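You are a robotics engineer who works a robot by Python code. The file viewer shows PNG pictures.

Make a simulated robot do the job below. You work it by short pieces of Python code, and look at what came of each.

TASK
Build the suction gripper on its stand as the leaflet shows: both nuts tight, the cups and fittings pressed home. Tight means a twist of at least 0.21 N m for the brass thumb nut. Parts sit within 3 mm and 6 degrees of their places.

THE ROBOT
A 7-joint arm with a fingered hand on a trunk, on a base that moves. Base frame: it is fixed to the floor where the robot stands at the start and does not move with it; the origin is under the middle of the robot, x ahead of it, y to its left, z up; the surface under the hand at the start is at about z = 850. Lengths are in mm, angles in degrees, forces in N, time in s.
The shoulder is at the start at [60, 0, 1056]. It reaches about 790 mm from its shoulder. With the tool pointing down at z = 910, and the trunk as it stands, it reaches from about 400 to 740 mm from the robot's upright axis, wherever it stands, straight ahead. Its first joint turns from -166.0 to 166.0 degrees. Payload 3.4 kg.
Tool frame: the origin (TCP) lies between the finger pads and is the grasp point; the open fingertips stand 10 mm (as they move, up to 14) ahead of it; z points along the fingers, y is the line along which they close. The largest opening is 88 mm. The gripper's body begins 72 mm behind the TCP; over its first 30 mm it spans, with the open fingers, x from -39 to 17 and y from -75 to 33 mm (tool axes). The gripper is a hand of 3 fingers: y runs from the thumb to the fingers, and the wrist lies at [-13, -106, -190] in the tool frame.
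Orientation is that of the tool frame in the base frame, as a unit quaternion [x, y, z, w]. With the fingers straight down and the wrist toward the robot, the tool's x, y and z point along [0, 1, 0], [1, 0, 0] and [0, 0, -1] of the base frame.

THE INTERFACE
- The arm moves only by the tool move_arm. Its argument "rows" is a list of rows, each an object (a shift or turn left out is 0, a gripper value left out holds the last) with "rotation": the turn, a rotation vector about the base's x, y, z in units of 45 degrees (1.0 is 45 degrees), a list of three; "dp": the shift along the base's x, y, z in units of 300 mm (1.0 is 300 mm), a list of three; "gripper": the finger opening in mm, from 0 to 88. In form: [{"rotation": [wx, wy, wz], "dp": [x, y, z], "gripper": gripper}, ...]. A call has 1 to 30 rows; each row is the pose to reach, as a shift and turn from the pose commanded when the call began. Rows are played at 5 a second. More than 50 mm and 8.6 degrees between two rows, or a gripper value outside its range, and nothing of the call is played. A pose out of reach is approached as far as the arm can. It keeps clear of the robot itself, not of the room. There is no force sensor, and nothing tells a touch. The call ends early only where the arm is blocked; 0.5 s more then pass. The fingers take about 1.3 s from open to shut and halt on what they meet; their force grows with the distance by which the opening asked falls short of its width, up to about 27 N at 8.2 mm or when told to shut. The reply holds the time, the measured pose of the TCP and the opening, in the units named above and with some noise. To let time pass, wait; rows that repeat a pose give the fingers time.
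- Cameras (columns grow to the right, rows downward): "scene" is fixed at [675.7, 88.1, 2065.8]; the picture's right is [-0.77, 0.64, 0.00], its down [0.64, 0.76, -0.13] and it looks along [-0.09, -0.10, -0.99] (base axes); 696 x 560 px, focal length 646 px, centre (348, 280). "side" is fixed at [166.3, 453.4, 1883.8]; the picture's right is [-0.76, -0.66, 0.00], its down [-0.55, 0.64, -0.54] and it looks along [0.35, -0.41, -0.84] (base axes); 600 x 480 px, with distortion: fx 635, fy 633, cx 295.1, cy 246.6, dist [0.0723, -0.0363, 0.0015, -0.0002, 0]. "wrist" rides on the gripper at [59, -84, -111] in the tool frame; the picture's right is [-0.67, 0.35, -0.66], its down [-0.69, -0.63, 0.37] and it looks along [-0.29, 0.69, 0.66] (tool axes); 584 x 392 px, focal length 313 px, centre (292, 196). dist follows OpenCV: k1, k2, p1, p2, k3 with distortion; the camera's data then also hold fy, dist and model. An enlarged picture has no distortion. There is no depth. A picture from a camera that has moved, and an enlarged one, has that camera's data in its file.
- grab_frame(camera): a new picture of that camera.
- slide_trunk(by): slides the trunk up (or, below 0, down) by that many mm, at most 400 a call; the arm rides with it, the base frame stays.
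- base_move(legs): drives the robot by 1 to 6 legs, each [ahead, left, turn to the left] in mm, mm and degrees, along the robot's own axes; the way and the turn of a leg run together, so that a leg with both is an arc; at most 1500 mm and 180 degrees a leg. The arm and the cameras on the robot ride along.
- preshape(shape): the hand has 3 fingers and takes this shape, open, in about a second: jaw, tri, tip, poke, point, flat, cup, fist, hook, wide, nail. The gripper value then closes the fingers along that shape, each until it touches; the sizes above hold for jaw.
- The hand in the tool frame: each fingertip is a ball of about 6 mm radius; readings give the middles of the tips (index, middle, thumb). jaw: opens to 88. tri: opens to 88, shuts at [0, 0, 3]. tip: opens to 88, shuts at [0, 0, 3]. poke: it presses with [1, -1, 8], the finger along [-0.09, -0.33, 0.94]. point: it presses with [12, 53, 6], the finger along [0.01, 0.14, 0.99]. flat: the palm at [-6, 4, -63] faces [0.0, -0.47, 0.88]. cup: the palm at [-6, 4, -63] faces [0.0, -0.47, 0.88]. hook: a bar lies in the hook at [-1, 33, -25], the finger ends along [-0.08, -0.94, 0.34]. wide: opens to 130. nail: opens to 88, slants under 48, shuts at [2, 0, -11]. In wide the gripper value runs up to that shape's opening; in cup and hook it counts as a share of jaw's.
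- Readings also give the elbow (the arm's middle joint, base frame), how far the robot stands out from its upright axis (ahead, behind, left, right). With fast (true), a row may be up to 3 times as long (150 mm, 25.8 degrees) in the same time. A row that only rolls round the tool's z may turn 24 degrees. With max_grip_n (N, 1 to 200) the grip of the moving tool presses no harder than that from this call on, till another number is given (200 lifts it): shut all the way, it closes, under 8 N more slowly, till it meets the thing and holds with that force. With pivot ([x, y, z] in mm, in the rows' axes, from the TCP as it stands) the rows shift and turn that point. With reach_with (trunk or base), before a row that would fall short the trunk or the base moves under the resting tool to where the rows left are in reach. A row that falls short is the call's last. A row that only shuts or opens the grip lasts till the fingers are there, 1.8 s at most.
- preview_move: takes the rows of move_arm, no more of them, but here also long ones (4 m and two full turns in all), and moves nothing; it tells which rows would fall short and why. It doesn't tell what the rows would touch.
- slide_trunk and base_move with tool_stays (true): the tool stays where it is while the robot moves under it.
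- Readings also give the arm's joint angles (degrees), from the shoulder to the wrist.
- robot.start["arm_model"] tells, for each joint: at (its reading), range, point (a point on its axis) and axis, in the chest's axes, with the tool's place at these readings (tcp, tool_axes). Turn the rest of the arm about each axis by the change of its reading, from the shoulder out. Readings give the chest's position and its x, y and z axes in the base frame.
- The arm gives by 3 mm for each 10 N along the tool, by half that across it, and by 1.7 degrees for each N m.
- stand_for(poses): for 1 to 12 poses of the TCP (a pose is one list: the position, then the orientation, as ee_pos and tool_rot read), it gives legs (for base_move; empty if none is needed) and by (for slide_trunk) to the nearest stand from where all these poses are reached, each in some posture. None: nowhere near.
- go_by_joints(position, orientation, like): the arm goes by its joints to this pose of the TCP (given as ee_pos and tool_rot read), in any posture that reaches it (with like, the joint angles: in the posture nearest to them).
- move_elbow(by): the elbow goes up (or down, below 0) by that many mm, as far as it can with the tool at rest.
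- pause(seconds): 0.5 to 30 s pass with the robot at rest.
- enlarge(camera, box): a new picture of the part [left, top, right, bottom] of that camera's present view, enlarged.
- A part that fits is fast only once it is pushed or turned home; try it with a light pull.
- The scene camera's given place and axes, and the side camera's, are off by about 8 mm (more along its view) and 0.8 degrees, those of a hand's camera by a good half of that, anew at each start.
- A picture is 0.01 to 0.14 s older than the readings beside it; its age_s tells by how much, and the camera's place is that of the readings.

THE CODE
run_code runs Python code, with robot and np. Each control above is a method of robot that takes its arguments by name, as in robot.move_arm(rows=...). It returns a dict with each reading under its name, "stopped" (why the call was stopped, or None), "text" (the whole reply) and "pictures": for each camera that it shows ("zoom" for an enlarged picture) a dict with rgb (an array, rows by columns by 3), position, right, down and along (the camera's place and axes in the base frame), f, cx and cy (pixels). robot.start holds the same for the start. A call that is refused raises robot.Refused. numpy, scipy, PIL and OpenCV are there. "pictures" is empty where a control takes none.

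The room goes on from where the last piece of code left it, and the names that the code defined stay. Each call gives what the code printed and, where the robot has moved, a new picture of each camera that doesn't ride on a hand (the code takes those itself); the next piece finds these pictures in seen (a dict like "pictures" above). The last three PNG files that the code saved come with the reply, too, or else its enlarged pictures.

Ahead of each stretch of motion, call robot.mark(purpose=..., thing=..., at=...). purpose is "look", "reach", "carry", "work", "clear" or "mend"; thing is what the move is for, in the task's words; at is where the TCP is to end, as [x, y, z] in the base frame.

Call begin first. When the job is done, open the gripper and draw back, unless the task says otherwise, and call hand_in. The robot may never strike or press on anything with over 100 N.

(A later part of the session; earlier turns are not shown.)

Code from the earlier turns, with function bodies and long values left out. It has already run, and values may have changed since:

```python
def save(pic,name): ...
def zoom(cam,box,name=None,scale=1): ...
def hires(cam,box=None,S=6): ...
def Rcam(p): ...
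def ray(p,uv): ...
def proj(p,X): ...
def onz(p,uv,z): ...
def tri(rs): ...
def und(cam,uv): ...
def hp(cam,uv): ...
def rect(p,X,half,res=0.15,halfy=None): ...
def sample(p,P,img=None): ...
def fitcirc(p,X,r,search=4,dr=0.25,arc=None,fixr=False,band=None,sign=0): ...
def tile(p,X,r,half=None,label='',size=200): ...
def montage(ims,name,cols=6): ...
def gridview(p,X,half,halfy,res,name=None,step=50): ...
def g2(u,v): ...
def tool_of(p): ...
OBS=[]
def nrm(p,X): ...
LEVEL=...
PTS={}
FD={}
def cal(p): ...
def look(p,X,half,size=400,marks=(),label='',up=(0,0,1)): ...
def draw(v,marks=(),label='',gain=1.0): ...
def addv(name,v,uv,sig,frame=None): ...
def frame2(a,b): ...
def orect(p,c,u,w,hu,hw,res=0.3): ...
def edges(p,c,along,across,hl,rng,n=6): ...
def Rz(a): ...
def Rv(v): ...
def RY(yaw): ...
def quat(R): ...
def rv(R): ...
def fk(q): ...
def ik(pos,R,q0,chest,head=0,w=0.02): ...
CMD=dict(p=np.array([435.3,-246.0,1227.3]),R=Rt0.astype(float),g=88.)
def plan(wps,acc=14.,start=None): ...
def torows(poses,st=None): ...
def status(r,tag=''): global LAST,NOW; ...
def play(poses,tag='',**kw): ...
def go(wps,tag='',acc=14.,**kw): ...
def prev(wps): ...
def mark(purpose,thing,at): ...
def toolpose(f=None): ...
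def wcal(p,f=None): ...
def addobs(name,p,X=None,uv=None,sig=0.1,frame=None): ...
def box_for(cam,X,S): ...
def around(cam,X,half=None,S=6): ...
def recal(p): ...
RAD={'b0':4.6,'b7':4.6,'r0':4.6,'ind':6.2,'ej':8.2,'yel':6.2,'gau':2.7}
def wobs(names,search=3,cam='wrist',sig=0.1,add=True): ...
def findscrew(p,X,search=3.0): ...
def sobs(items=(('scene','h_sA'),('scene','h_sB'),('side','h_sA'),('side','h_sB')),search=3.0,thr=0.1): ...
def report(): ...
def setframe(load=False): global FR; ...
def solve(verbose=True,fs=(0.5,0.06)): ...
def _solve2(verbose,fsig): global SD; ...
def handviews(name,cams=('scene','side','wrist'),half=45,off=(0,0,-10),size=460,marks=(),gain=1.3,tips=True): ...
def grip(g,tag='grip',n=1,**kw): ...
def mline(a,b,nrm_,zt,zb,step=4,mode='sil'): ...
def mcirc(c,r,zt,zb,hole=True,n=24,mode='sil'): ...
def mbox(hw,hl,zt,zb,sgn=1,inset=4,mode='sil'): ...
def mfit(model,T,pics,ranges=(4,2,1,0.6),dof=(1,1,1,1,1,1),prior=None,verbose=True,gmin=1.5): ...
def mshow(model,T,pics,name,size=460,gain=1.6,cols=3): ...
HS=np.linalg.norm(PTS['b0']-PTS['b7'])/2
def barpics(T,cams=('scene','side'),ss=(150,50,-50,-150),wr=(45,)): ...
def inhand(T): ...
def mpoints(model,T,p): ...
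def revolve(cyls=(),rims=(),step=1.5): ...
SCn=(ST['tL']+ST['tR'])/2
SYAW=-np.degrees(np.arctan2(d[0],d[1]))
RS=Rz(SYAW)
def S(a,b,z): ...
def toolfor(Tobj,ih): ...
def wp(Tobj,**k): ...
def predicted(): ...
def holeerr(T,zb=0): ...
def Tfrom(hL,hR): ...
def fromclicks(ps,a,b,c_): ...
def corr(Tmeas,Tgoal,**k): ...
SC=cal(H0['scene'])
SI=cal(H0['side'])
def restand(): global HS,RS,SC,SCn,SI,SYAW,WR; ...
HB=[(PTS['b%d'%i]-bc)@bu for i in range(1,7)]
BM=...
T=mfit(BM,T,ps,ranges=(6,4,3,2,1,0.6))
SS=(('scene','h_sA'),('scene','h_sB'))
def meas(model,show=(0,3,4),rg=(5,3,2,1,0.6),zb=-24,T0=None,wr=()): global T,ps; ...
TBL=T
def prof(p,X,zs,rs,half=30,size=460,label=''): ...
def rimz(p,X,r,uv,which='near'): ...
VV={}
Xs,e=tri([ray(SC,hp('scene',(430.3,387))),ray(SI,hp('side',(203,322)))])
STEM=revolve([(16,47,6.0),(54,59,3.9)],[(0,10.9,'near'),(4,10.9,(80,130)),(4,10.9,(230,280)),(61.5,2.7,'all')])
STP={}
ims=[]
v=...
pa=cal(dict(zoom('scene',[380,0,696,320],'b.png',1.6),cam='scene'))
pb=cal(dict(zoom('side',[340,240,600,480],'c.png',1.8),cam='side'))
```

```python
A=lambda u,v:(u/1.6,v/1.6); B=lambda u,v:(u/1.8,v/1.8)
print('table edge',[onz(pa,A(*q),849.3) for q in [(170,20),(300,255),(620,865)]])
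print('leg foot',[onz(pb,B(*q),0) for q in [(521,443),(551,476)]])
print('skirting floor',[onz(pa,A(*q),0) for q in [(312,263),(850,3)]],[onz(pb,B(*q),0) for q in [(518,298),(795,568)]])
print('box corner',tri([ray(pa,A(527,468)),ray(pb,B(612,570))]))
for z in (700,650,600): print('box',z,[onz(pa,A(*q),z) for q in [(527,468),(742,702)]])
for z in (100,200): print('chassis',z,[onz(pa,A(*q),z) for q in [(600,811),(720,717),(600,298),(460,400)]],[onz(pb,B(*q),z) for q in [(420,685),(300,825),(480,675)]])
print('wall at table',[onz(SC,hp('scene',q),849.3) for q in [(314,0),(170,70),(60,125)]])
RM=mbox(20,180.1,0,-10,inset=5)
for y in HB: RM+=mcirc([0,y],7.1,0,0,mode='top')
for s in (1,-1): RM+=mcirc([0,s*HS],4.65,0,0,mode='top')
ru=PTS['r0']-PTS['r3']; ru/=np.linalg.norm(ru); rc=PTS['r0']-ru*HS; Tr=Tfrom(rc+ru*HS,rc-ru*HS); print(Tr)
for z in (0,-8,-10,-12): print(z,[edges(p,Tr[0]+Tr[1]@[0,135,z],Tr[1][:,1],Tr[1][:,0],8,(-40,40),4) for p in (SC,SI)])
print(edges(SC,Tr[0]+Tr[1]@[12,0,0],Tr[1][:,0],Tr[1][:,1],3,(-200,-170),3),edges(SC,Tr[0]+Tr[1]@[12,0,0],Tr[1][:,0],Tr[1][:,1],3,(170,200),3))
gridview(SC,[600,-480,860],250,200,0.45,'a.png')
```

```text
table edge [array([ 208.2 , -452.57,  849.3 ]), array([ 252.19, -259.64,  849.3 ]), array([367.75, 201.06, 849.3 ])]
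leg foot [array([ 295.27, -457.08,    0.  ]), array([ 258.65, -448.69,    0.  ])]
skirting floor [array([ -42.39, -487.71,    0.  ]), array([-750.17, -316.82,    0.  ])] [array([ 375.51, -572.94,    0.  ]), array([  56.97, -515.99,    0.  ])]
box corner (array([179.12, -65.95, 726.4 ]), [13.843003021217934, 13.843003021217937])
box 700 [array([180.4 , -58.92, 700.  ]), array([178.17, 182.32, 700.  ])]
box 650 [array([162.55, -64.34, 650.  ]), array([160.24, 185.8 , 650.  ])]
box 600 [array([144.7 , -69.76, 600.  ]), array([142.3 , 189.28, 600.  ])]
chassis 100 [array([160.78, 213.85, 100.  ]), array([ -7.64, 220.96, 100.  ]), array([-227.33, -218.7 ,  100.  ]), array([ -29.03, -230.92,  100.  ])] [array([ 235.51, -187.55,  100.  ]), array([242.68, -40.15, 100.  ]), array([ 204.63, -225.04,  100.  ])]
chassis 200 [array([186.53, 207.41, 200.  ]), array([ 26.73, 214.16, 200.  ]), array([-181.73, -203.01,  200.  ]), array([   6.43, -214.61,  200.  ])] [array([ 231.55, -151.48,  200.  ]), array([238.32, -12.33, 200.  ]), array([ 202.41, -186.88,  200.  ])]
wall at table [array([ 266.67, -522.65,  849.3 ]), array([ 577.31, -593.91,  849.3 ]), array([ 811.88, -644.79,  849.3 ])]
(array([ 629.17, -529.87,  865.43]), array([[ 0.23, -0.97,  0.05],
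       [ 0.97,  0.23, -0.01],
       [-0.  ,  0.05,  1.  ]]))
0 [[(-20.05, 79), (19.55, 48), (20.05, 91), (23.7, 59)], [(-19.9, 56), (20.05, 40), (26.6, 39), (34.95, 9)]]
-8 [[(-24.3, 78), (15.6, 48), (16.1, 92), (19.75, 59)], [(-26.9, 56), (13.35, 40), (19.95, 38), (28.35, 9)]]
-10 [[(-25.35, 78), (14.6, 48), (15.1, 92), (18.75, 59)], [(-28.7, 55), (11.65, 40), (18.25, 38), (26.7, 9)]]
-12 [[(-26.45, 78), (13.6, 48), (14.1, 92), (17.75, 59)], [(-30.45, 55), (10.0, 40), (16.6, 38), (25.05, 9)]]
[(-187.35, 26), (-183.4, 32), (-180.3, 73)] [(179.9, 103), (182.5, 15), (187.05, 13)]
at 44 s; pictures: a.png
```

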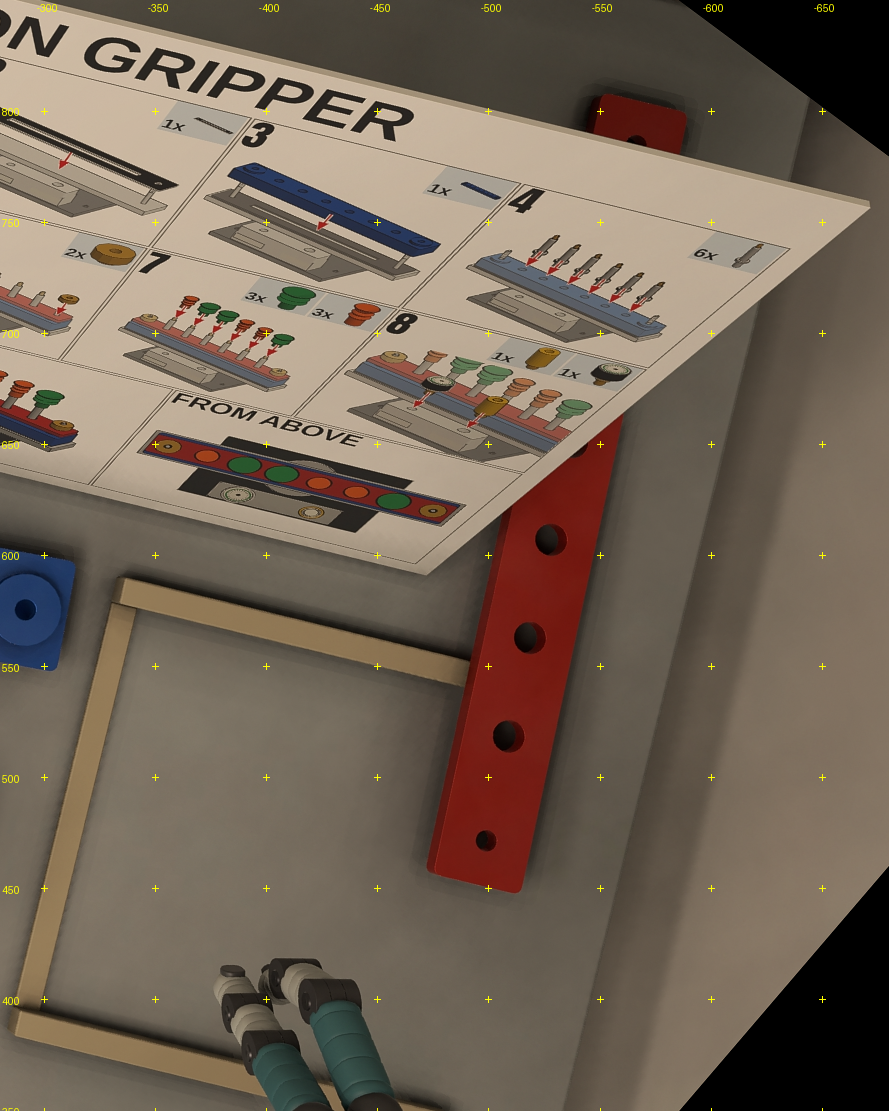

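```python
def toS(X): return RS.T@(np.array(X,float)-SCn)
print('red',toS(Tr[0]),'stems',[toS(v) for v in STP.values()])
q0=np.array(LAST['joint angles'])
tests={'s3':(STP['s3']+[0,0,32],20),'s3up':(STP['s3']+[0,0,62],20),'b6':(S(0,-112,990),SYAW),'b1':(S(0,112,990),SYAW),'redend':(S(80,-419,868),SYAW-90),'redpull':(S(-70,-419,872),SYAW-90),'redup':(S(80,-400,1000),SYAW-80),
'n1':(PTS['n1']*[1,1,0]+[0,0,885],30),'ej':(PTS['ej']+[0,0,25],-30),'ind':(PTS['ind']+[0,0,25],-15),'G2':(PTS['G2'],35)}
for ch in ([105,40,955],[110,50,935]):
    print(ch)
    for k,(p,y) in tests.items():
        qq=q0.copy(); qq[0]=-np.degrees(np.arctan2(p[1]-ch[1],p[0]-ch[0]-60)); qq[2]=0; qq[4]=0; qq[6]=0
        print(' ',k,*ik(p,RY(y),qq,np.array(ch,float)))
print(robot.stand_for(poses=[list(map(float,p))+quat(RY(y)) for k,(p,y) in tests.items()])['text'])
```

```text
red [ 229.55 -419.34  865.43] stems [array([142.9 , 280.22, 873.35]), array([142.9 , 350.18, 873.41]), array([142.85, 420.19, 873.56]), array([ 84.89, 280.25, 873.54]), array([ 84.87, 350.2 , 873.57]), array([ 84.87, 420.21, 873.58])]
[105, 40, 955]
  s3 [-25.46  48.29  -2.37  49.41  -1.31  45.41   5.08] 0.023626991703960598
  s3up [-25.25  48.59  -2.14  43.39  -1.32  51.12   4.86] 0.032164848156330035
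  b6 [ 30.14 -12.05 -12.67 114.88  20.75  45.78 -40.06] 0.011575460741076469
  b1 [  6.32 -18.73   7.6  120.94 -10.05  42.15  20.63] 0.007782436511338115
  redend [ 43.19  54.84 -20.9   47.38 -13.58  56.17  57.01] 0.024920515001521804
  redpull [ 47.04  27.09 -22.41  92.11 -21.9   34.86  54.1 ] 0.016958372595921246
  redup [ 47.6   48.73 -14.29  31.85 -12.42  71.11  40.33] 0.06124994438755179
  n1 [-29.91 -19.21   7.04 141.52  -5.92  20.9   12.16] 0.011160828848277944
  ej [ 29.18 -32.12  -0.1  142.8   -0.9   32.31   1.32] 0.009322568402433515
  ind [ 13.48 -34.32   2.25 144.14  -1.87  33.22   5.02] 0.009760963220378597
  G2 [-46.55   8.69  -3.48 107.63  -9.75  27.33  15.47] 0.00812518504413977
[110, 50, 935]
  s3 [-24.53  45.03  -1.95  51.21  -1.1   46.82   4.1 ] 0.021814727388983043
  s3up [-24.35  45.64  -1.76  44.68  -1.1   52.74   3.91] 0.030260828341099142
  b6 [ 32.44 -11.61 -12.39 110.81  21.    50.   -40.82] 0.010715166964259712
  b1 [  7.04 -20.21   6.17 118.53  -8.02  45.63  16.87] 0.0064918661054187326
  redend [ 46.04  56.33 -19.26  40.53 -13.39  60.4   54.35] 0.03535193651468486
  redpull [ 50.79  26.66 -19.51  88.23 -21.26  38.11  51.15] 0.014484200988835377
  redup [ 51.54  56.52 -12.21  14.09 -11.81  79.54  37.06] 4.763422416032397
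  n1 [-30.99 -23.88   4.7  141.2   -3.85  25.81   8.83] 0.00958234986606599
  ej [ 29.82 -33.09  -2.07 139.64   0.06  36.44  -1.96] 0.00884693390290801
  ind [ 14.   -36.15   0.08 141.53  -0.99  37.62   1.66] 0.009355119369494515
  G2 [-44.3    5.11  -1.69 108.1   -8.88  30.33  13.87] 0.006836555989261879
legs: None
by: None
at 44 s; pictures: scene, side
```

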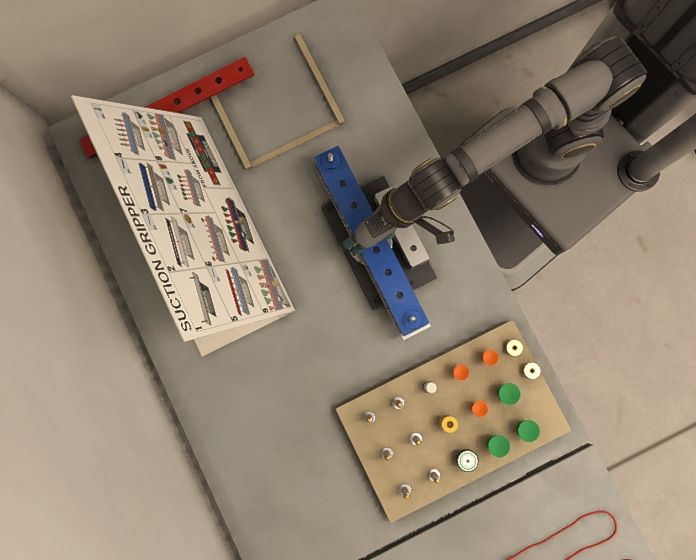

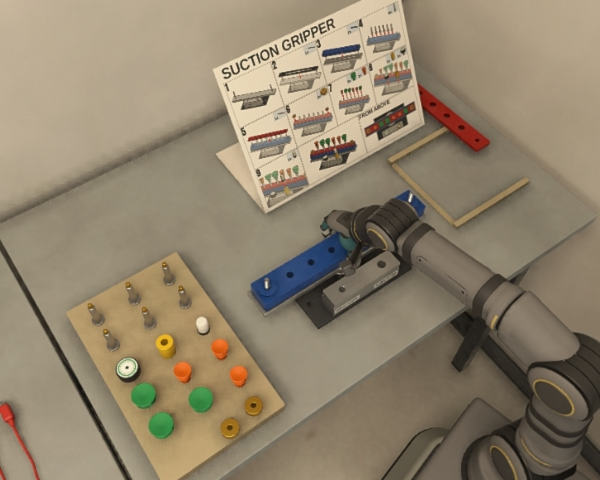

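```python
mark('clear','blue bar',CMD['p']+[0,0,100])
grip(62,'open')
r=robot.slide_trunk(by=100); CMD['p']=CMD['p']+[0,0,100]; status(r,'trunk')
setframe(); ims=sobs(items=SS); solve(False); print(toolpose()[0]-CMD['p'])
restand()
ps=barpics(TBL,wr=()); TBL=mfit(BM,TBL,ps,ranges=(1.5,1,0.6)); holeerr(TBL,-24)
mark('reach','stem',STP['s4']+[0,0,32])
r=robot.base_move(legs=[[105,40,0]]); CMD['p']=CMD['p']+[105,40,0]; status(r,'base'); print(r['text'])
```

```text
open t 46.3 stop None | tool [505.79 -69.03 917.78] ee-tool [0.61 0.03 1.22] tool-cmd [-1.2  -0.63 -0.02] [-0.01 -0.03  0.  ] | w 60.7 [[4.0, 37.2, 3.2], [-8.5, 37.1, 3.0], [-0.1, -38.1, 1.8]] | q [26.0, 0.4, 18.5, 97.1, -8.8, 46.6, 8.7] chest [-1.0, 0.7, 856.5]
    ["joints allow a turn about the tool's z of: [100.0, -110.0]"]
trunk t 48.2 stop None | tool [ 506.54  -68.79 1018.71] ee-tool [ 0.16 -1.11  0.29] tool-cmd [-0.45 -0.4   0.91] [ 0.12 -0.05  0.09] | w 60.7 [[4.0, 37.2, 3.2], [-8.5, 37.1, 3.0], [-0.1, -38.1, 1.8]] | q [25.2, 0.4, 17.5, 97.0, -8.7, 46.7, 8.6] chest [-0.4, 1.3, 955.7]
[-1.    0.68  0.08]
studs {'tL': array([543.21,  87.41, 961.41]), 'tR': array([ 467.26, -223.85,  961.46])} -13.712294604633668 160.19521056193793 160.04163290105856
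  fit [('scene', 147, 142), ('scene', 148, 148), ('scene', 145, 143), ('scene', 144, 140), ('side', 149, 134), ('side', 185, 136), ('side', 168, 134), ('side', 86, 72)] t [504.89 -68.6  928.7 ] yaw,rx,ry [-13.68  -0.     0.25] sd [0.01 0.01 0.02 0.01 0.03 0.  ]
tL hole-stud (across, along, z) [ -0.43  -0.61 -56.72]
tR hole-stud (across, along, z) [ -0.26  -0.3  -56.75]
base t 49.6 stop None | tool [ 611.83  -27.71 1019.41] ee-tool [ 1.67 -1.79 -1.21] tool-cmd [-0.16  0.69  1.62] [ 0.07 -0.17  0.06] | w 60.7 [[4.0, 37.2, 3.2], [-8.5, 37.1, 3.0], [-0.1, -38.1, 1.8]] | q [25.2, 0.5, 17.5, 96.9, -8.7, 46.7, 8.6] chest [105.2, 41.0, 955.1]
t: 49.6
ee_pos: [613.5, -29.5, 1018.2]
tool_rot: [0.785, 0.618, -0.026, 0.016]
width: 60.7
shape: jaw
fingertips: [[4.0, 37.2, 3.2], [-8.5, 37.1, 3.0], [-0.1, -38.1, 1.8]]
joint angles: [25.2, 0.5, 17.5, 96.9, -8.7, 46.7, 8.6]
elbow: [200.6, 33.1, 1214.8]
trunk travel left (down, up): [-429.0, 161.0]
robot x, y, heading: [102.1, 33.8, -0.2]
stands out: [566.0, 262.0, 274.0, 274.0]
chest position: [105.2, 41.0, 955.1]
chest axes: [[1.0, 0.0, 0.0002], [0.0, 1.0, -0.0005], [-0.0002, 0.0005, 1.0]]
at 50 s; pictures: scene, side, 411_zoom.png, 412_zoom.png, 413_zoom.png
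```

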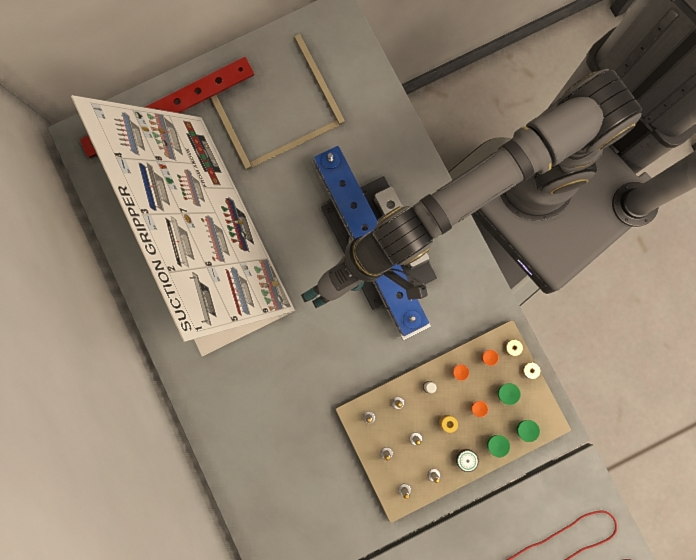

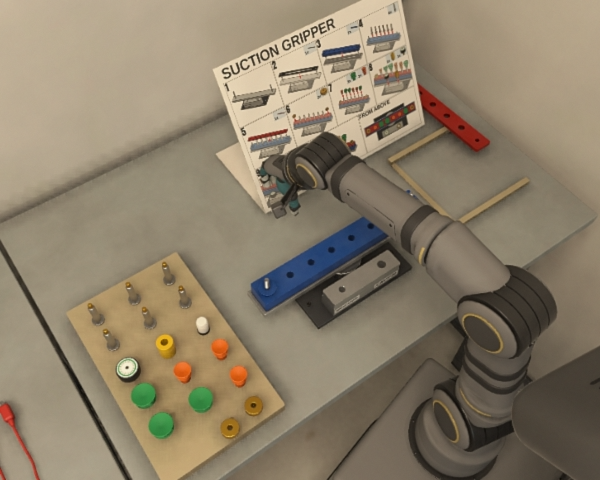

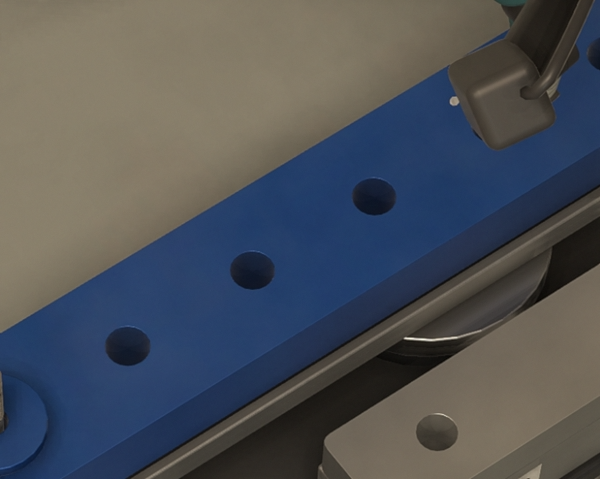

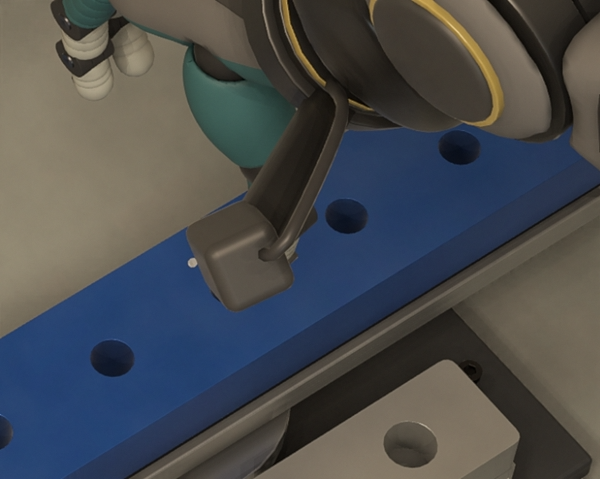

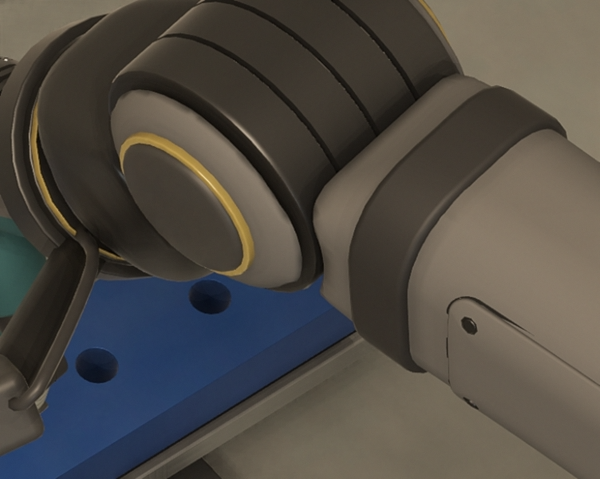

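```python
setframe(True); ims=sobs(items=SS+(('side','h_sA'),),thr=0.2)
for i,y in enumerate(HB): PTS['c%d'%(i+1)]=TBL[0]+TBL[1]@[0,y,0]; RAD['c%d'%(i+1)]=6.55
ims+=wobs(['c1','c2','c6'],cam='scene',search=1)+wobs(['c1','c2','c3','c4','c5','c6'],cam='side',search=1)
montage(ims,'b.png',8)
for n in ['c3','c4','c5']: OBS[:]=[o for o in OBS if o['name']!=n]
LEVEL.append(['c1','c2','c6'])
solve(False); off=toolpose()[0]-CMD['p']; print(off)
def radial(p): return np.degrees(np.arctan2(p[1]-40,p[0]-165))
GZ=32  # fingertip height over the collar's underside
def stemgrasp(n,yaw):
    R=RY(yaw); return STP[n]+[0,0,GZ+3]-R@np.array([-1.6,-0.3,0]),R
tg,Rs_=stemgrasp('s4',5)
mark('reach','stem',tg)
wps=[dict(p=tg+[-5,-25,75],R=Rs_,g=34,r=45),dict(p=tg+[0,0,42],v=30)]
prev(wps); go(wps,'above'); setframe(True)
ims=sobs(items=SS+(('side','h_sA'),),thr=0.2)+wobs(['yel','gau','O2','O3','G3']); montage(ims,'a.png',8); solve(); print(toolpose()[0]-CMD['p'])
```

```text
[-0.39  0.26  0.15]
9 rows; every row is in reach
above t 51.9 stop None | tool [653.96 184.78 951.75] ee-tool [ 0.44 -0.98 -0.95] tool-cmd [-0.05 -0.93  1.2 ] [0.07 0.19 0.  ] | w 32.2 [[4.4, 21.5, 2.9], [-9.5, 22.9, 2.9], [0.1, -22.5, 2.9]] | q [4.8, 15.4, 26.2, 93.0, -23.5, 38.8, 27.3] chest [105.2, 41.2, 955.1]
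    ["joints allow a turn about the tool's z of: [90.0, -100.0]"]
not in view gau
not in view O2
not in view O3
not in view G3
cost 24.1 N 166 median err 0.034
scene [ 7.88 -5.81 11.82 -0.2  -0.91  0.16] [1.45 1.05 1.31 0.05 0.07 0.08]
side [-2.14  0.81 -4.55  0.07  0.25 -0.32] [1.47 1.31 1.38 0.06 0.07 0.07]
wrist [ 1.36 -2.33 -2.5  -0.06 -0.27 -0.28] [0.5  0.54 0.67 0.1  0.08 0.07]
[-1.39 -0.05  0.69]
at 52 s; pictures: scene, side, b.png, a.png
```

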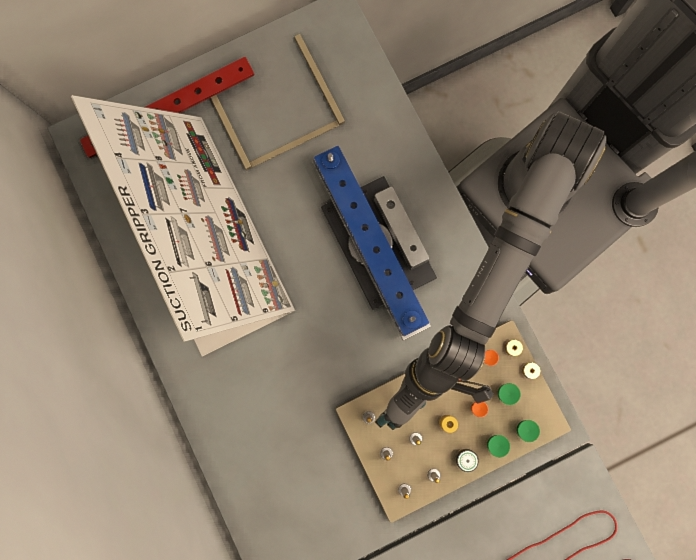

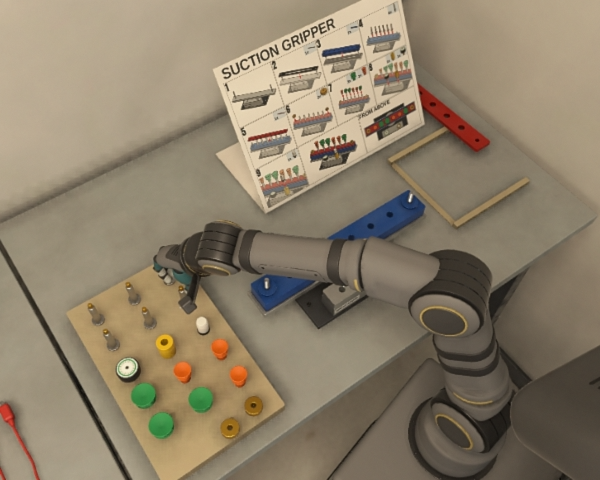

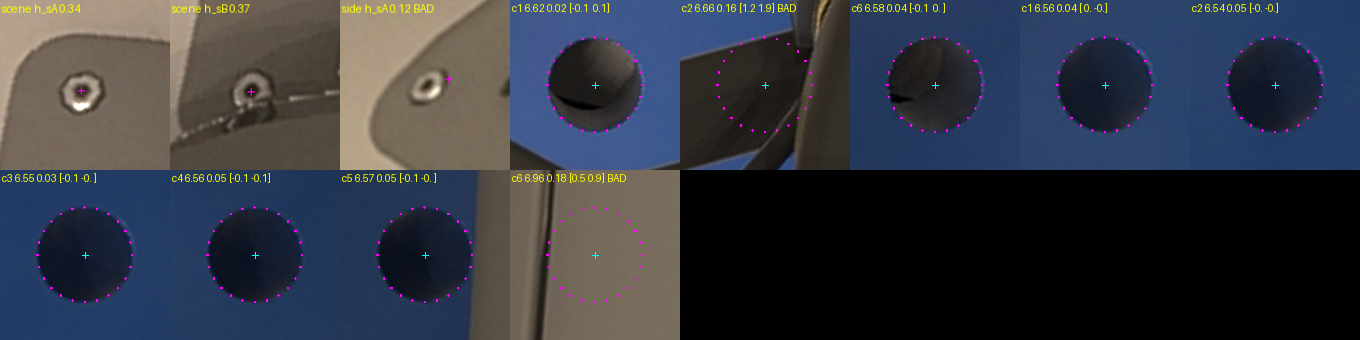

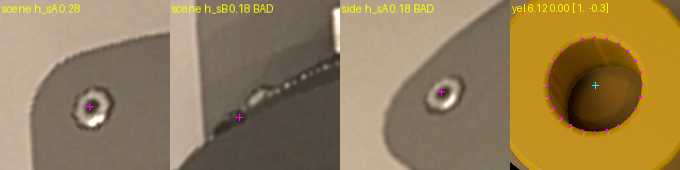

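```python
restand()
TBL=mfit(BM,TBL,[cal(p) for p in ps],ranges=(1,0.6)); holeerr(TBL,-24)
for i,y in enumerate(HB): PTS['c%d'%(i+1)]=TBL[0]+TBL[1]@[0,y,0]
def fitprofile(p,T,z,r,rng=1.0):
    """silhouette radii at height z"""
    t,R=T; cl=R.T@(p['position']-t); a0=np.arctan2(cl[1],cl[0]); out=[]
    for s in (1,-1):
        a=a0+s*np.arccos(r/np.hypot(cl[0],cl[1])); e=edges(p,t+R@[0,0,z],R[:,2],R@[np.cos(a),np.sin(a),0],1.5,(r-rng,r+rng),1); out.append(e[0][0] if e else np.nan)
    return out
ims=[]
for n in ('s4','s5','s2'):
    T=(STP[n],np.eye(3)); p=around('wrist',STP[n]+[0,0,30],half=32)
    print(n,[(z,fitprofile(p,T,z,r)) for z,r in [(20,6),(35,6),(45,6),(55,3.9),(2,10.9)]])
    v=look(p,STP[n]+[0,0,30],32,600); P,_=mpoints(STEM,T,p); ims.append(draw(v,[('pts',T[0]+P)],n,1.3))
montage(ims,'a.png',3)
```

```text
studs {'tL': array([543.25,  87.41, 961.44]), 'tR': array([ 467.24, -223.83,  961.49])} -13.72469843701438 160.1967343032602 160.04793344598576
  fit [('scene', 147, 141), ('scene', 148, 148), ('scene', 145, 143), ('scene', 144, 140), ('side', 149, 134), ('side', 185, 136), ('side', 168, 136), ('side', 86, 75)] t [504.9  -68.59 928.71] yaw,rx,ry [-13.69  -0.01   0.23] sd [0.01 0.01 0.02 0.01 0.03 0.  ]
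tL hole-stud (across, along, z) [ -0.46  -0.6  -56.76]
tR hole-stud (across, along, z) [ -0.24  -0.31 -56.74]
s4 [(20, [6.15, 5.85]), (35, [6.1, 5.75]), (45, [6.2, 5.75]), (55, [3.95, 3.5]), (2, [10.9, 10.6])]
s5 [(20, [6.3, 6.05]), (35, [6.3, 5.6]), (45, [6.3, 5.6]), (55, [4.15, 3.35]), (2, [11.05, 10.45])]
s2 [(20, [6.15, 5.6]), (35, [6.3, 5.6]), (45, [6.35, 5.55]), (55, [4.15, 3.3]), (2, [11.0, 10.3])]
at 52 s; pictures: a.png
```

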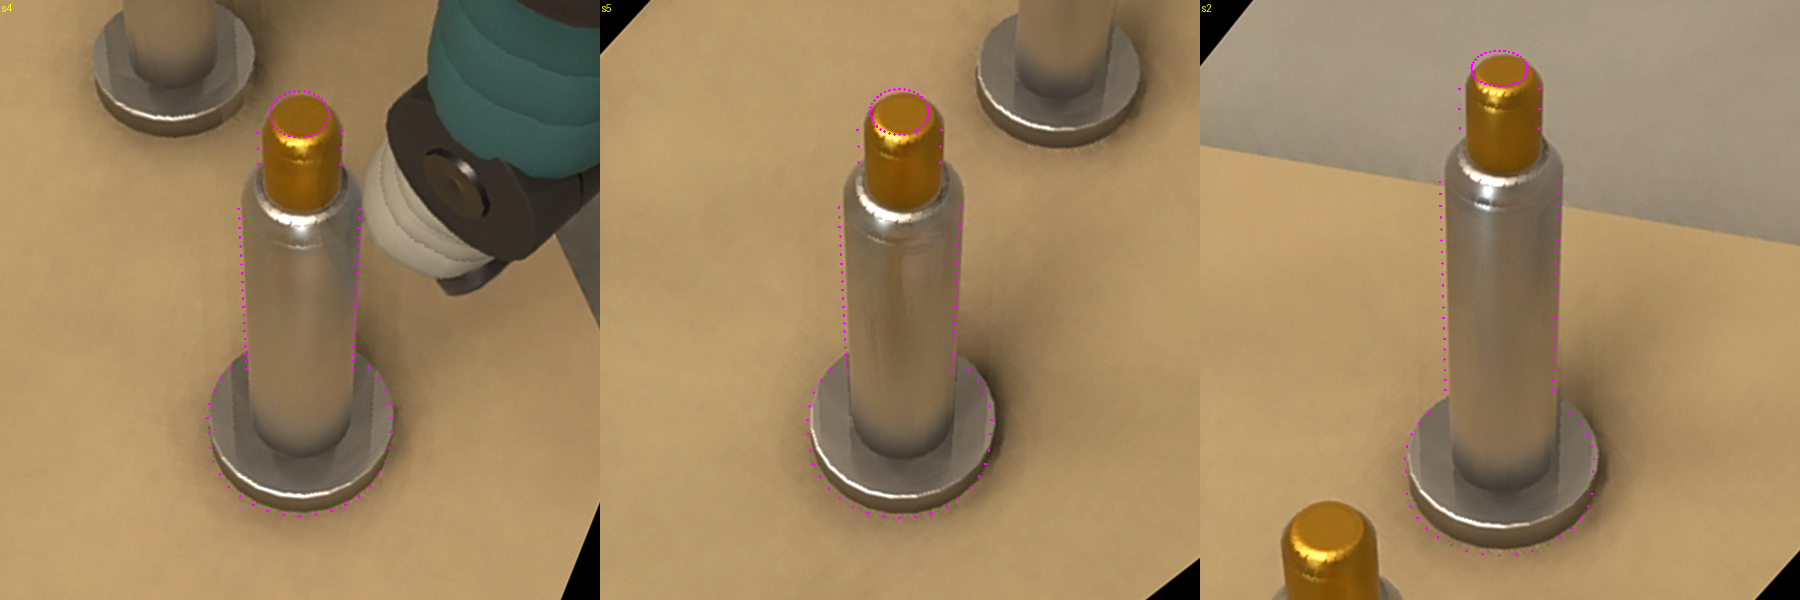

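```python
STEM=revolve([(16,46,5.96),(53,57,3.73)],[(0,10.75,'near'),(3.7,10.75,(85,125)),(3.7,10.75,(235,275)),(60.3,2.6,'far')])
pw=[around('wrist',STP[n]+[0,0,30],half=32) for n in ('s4',)]
for n in STP: STP[n]=mfit(STEM,(STP[n]+[0,0,.5],np.eye(3)),[SC,SI]+(pw if n=='s4' else []),ranges=(1,0.6,0.5),dof=(1,1,1,0,0,0),gmin=0.6)[0]
OFF=toolpose()[0]-CMD['p']
tg,Rs_=stemgrasp('s4',5); tg=tg-OFF
go([dict(p=tg,R=Rs_,g=28,v=16)],'down')
grip(0,max_grip_n=14)
mark('carry','stem',PTS['c6']+[0,0,35])
go([dict(p=tg+[0,0,40],v=12)],'lift',acc=6); setframe(); FD[FR][:3]=OFF
hv=handviews('a.png',half=48,off=(0,0,15),tips=False,size=600)
```

```text
fit [('scene', 88, 79), ('side', 88, 83)] t [710.51 170.12 873.85] yaw,rx,ry [-0.  0.  0.] sd [0.02 0.02 0.07]
  fit [('scene', 88, 72), ('side', 85, 79)] t [727.12 238.08 873.9 ] yaw,rx,ry [-0.  0.  0.] sd [0.02 0.02 0.07]
  fit [('scene', 84, 74), ('side', 87, 77)] t [743.68 306.1  874.  ] yaw,rx,ry [-0.  0.  0.] sd [0.02 0.02 0.07]
  fit [('scene', 88, 80), ('side', 86, 80), ('wrist', 88, 83)] t [654.12 183.84 873.89] yaw,rx,ry [-0.  0.  0.] sd [0.02 0.02 0.06]
  fit [('scene', 88, 75), ('side', 85, 78)] t [670.72 251.9  874.26] yaw,rx,ry [-0.  0.  0.] sd [0.02 0.02 0.08]
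  fit [('scene', 82, 73), ('side', 87, 77)] t [687.33 319.85 874.35] yaw,rx,ry [-0.  0.  0.] sd [0.02 0.02 0.08]
down t 53.1 stop None | tool [655.2  185.35 908.29] ee-tool [ 0.1  -1.15 -1.19] tool-cmd [-0.47 -0.16  0.09] [0.24 0.13 0.03] | w 27.6 [[4.8, 20.5, 2.7], [-9.4, 20.0, 3.6], [0.2, -19.9, 2.6]] | q [2.7, 17.9, 23.7, 97.6, -28.0, 32.1, 32.1] chest [105.2, 41.1, 955.1]
    ["joints allow a turn about the tool's z of: [100.0, -110.0]"]
grip t 54.9 stop None | tool [655.13 185.17 908.45] ee-tool [ 0.07 -1.17 -1.25] tool-cmd [-0.54 -0.35  0.26] [0.2  0.11 0.02] | w 3.4 [[4.7, 0.6, 1.4], [-7.9, 11.7, 4.4], [0.6, -5.3, 2.0]] | q [2.7, 17.9, 23.7, 97.6, -28.0, 32.1, 32.1] chest [105.1, 41.1, 955.1]
    ["joints allow a turn about the tool's z of: [100.0, -110.0]"]
lift t 56.2 stop None | tool [655.52 184.04 948.1 ] ee-tool [1.78 0.06 0.7 ] tool-cmd [-0.15 -1.47 -0.1 ] [0.2  0.21 0.  ] | w 2.8 [[4.7, 0.6, 1.4], [-9.7, 10.7, 4.4], [0.6, -5.3, 2.0]] | q [4.1, 16.1, 25.4, 92.6, -23.7, 38.5, 27.4] chest [105.2, 41.1, 955.1]
    ["joints allow a turn about the tool's z of: [90.0, -100.0]"]
at 56 s; pictures: scene, side, a.png
```

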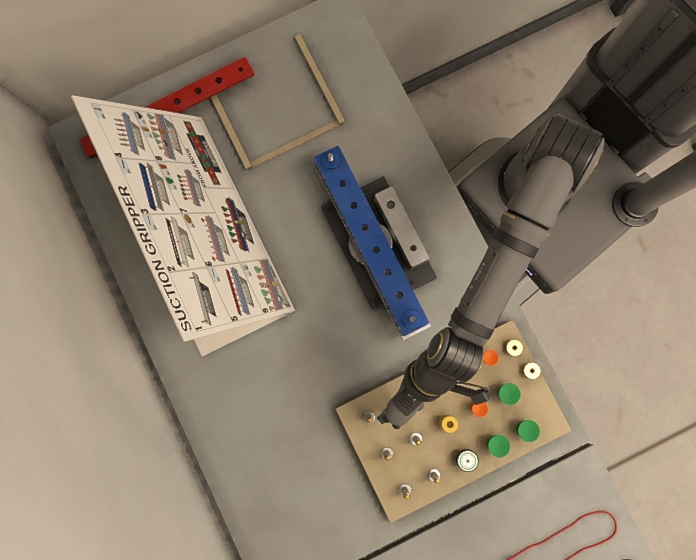

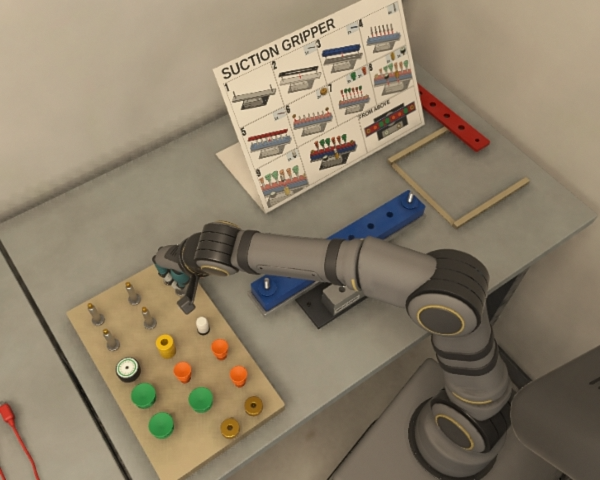

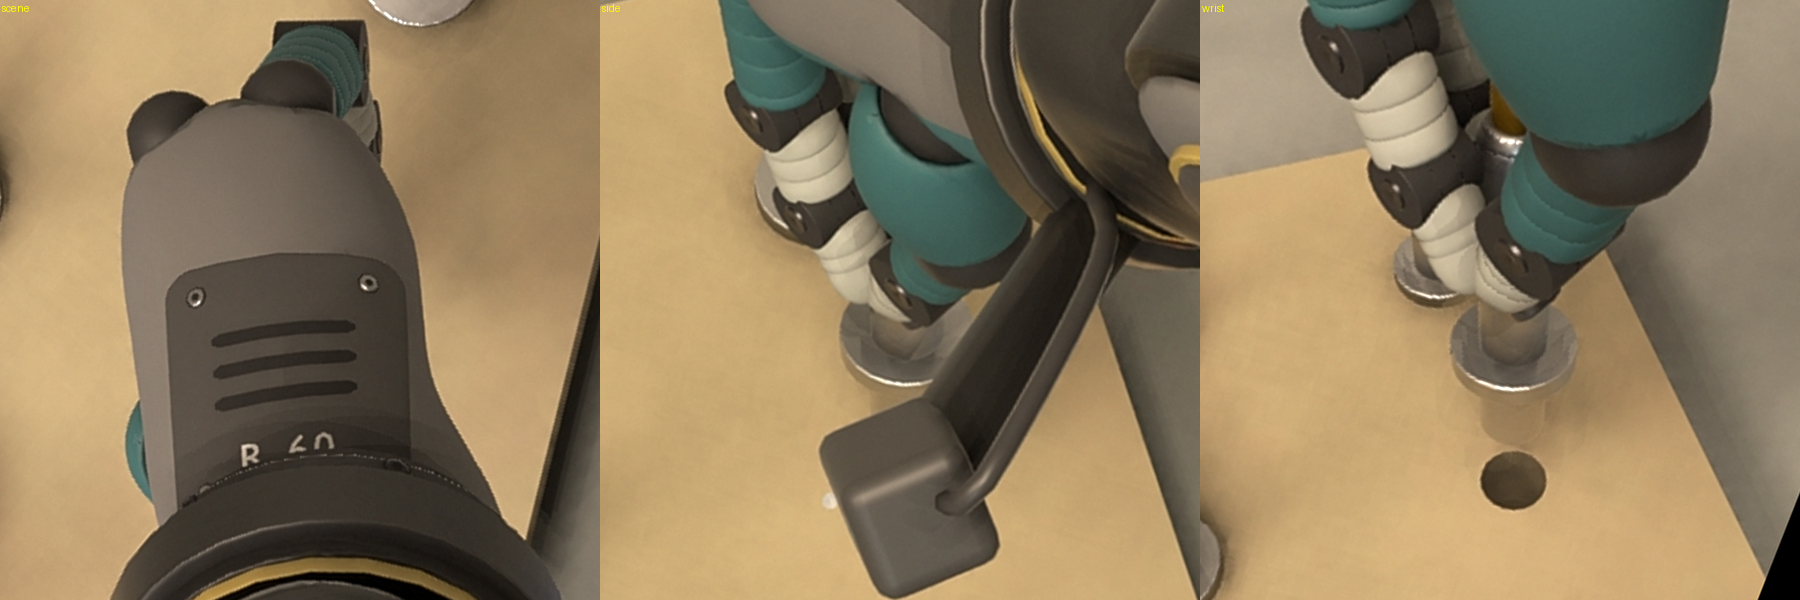

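```python
STEMH=revolve([(8,14,5.96),(-14,-9,5.96)],[(0,10.75,'near'),(3.7,10.75,(85,125)),(3.7,10.75,(235,275)),(3.7,5.96,(-50,50))],step=1.0)
t,R=toolpose(); T=(STP['s4']+[0,0,40],np.eye(3))
pw=around('wrist',T[0]+[0,0,3],half=26); psd=around('side',T[0])
T=mfit(STEMH,T,[pw,psd],ranges=(3,2,1,0.6),dof=(1,1,1,1,1,0),gmin=0.5)
ims=[]
for p in (pw,psd):
    v=look(p,T[0],26,700); P,_=mpoints(STEMH,T,p); ims.append(draw(v,[('pts',T[0]+P@T[1].T)]+[('circ',T[0]+T[1]@[0,0,z],5.9,(0,255,255)) for z in (-20,)],'',1.3))
montage(ims,'a.png'); print(inhand(T)[0], inhand(T)[1][:,2])
```

```text
fit [('wrist', 48, 24), ('side', 48, 31)] t [655.45 183.16 919.37] yaw,rx,ry [-13.98 -27.32 -52.69] sd [0.24 0.19 0.62 1.11 1.39]
[-2.51  1.06 29.51] [ 0.52 -0.66 -0.53]
at 56 s; pictures: a.png
```

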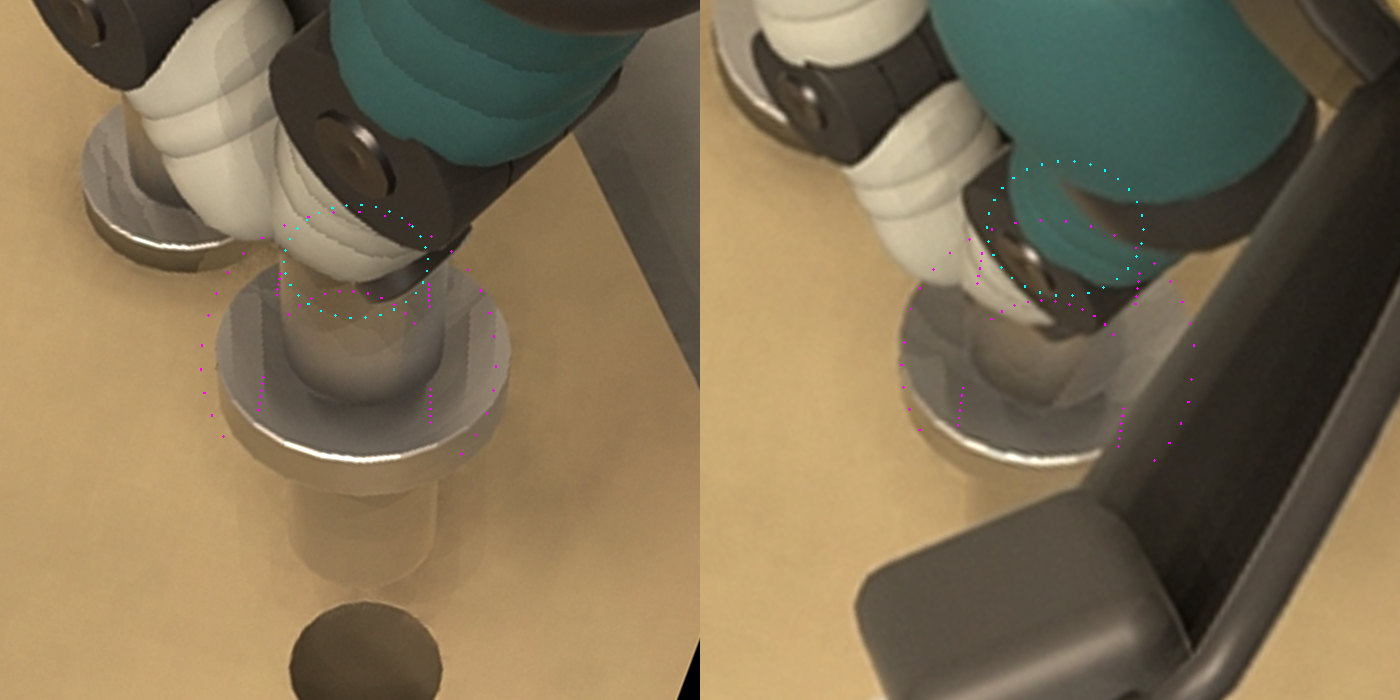

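```python
STEMH=revolve([(8,14,5.96),(-16,-8,5.96)],[(0.2,10.7,(-75,75)),(3.4,10.75,(80,135)),(3.4,10.75,(225,280)),(3.7,10.15,(-70,70)),(3.7,5.96,(-80,80))],step=1.0)
def fitround(model,T0,pics,sp=2.0,sa=3.0,rg=(1.5,1),rg2=(0.8,0.6,0.5),gmin=0.3,verbose=True):
    def pr(t,R): return np.r_[(t-T0[0])/sp,np.degrees(R[:,2]-T0[1][:,2])/sa]
    T=mfit(model,T0,pics,ranges=rg,dof=(1,1,1,0,0,0),gmin=gmin,prior=pr,verbose=False)
    return mfit(model,T,pics,ranges=rg2,dof=(1,1,1,1,1,0),gmin=gmin,prior=pr,verbose=verbose)
def showround(model,T,pics,name='a.png',half=26,dz=0,extra=(),size=600,gain=1.3):
    ims=[]
    for p in pics:
        v=look(p,T[0]+[0,0,dz],half,size); P,_=mpoints(model,T,p); ims.append(draw(v,[('pts',T[0]+P@T[1].T)]+list(extra),p['cam'],gain))
    montage(ims,name)
T=fitround(STEMH,(STP['s4']+[0.3,-1,40],np.eye(3)),[pw,psd])
showround(STEMH,T,[pw,psd],size=700,extra=[('circ',T[0]+T[1]@[0,0,-20],5.5,(0,255,255))]); print(inhand(T)[0], inhand(T)[1][:,2])
```

```text
fit [('wrist', 84, 73), ('side', 69, 42)] t [654.18 182.77 916.89] yaw,rx,ry [-0.    0.4   0.95] sd [0.26 0.16 0.41 0.33 0.49]
[-2.8  -0.22 31.99] [-0.    0.01 -1.  ]
at 56 s; pictures: a.png
```

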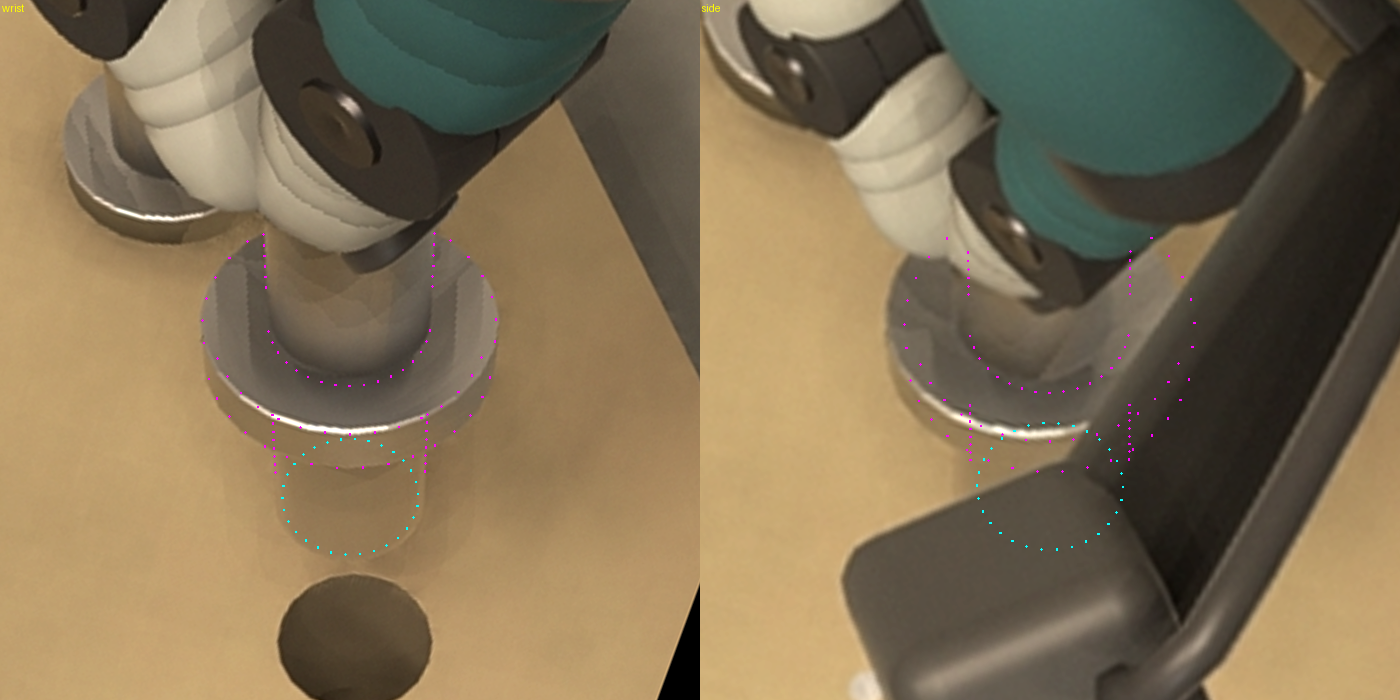

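```python
STEMH=revolve([(8,14,5.96),(-16,-8,5.96)],[(0.0,10.7,(-75,75)),(3.6,10.75,(80,135)),(3.6,10.75,(225,280))],step=1.0)
T=fitround(STEMH,(STP['s4']+[1,0.5,40],np.eye(3)),[pw,psd],sp=np.array([2,2,0.1]))
showround(STEMH,T,[pw,psd],size=700,extra=[('circ',T[0]+T[1]@[0,0,-20],5.5,(0,255,255))],gain=1.5); print(inhand(T)[0], inhand(T)[1][:,2])
X,rr,e=fitcirc(around('wrist',STP['s4'],half=12),STP['s4'],6.6,search=2); print(X-STP['s4'],rr,e)
```

```text
fit [('wrist', 48, 33), ('side', 49, 33)] t [655.38 183.77 913.89] yaw,rx,ry [-0.01  1.    1.9 ] sd [0.13 0.08 0.1  0.71 1.22]
[-1.91  1.06 35.  ] [-0.02  0.03 -1.  ]
[-1.11 -0.82  0.  ] 6.804594541428709 0.0027398402704790588
at 56 s; pictures: a.png
```

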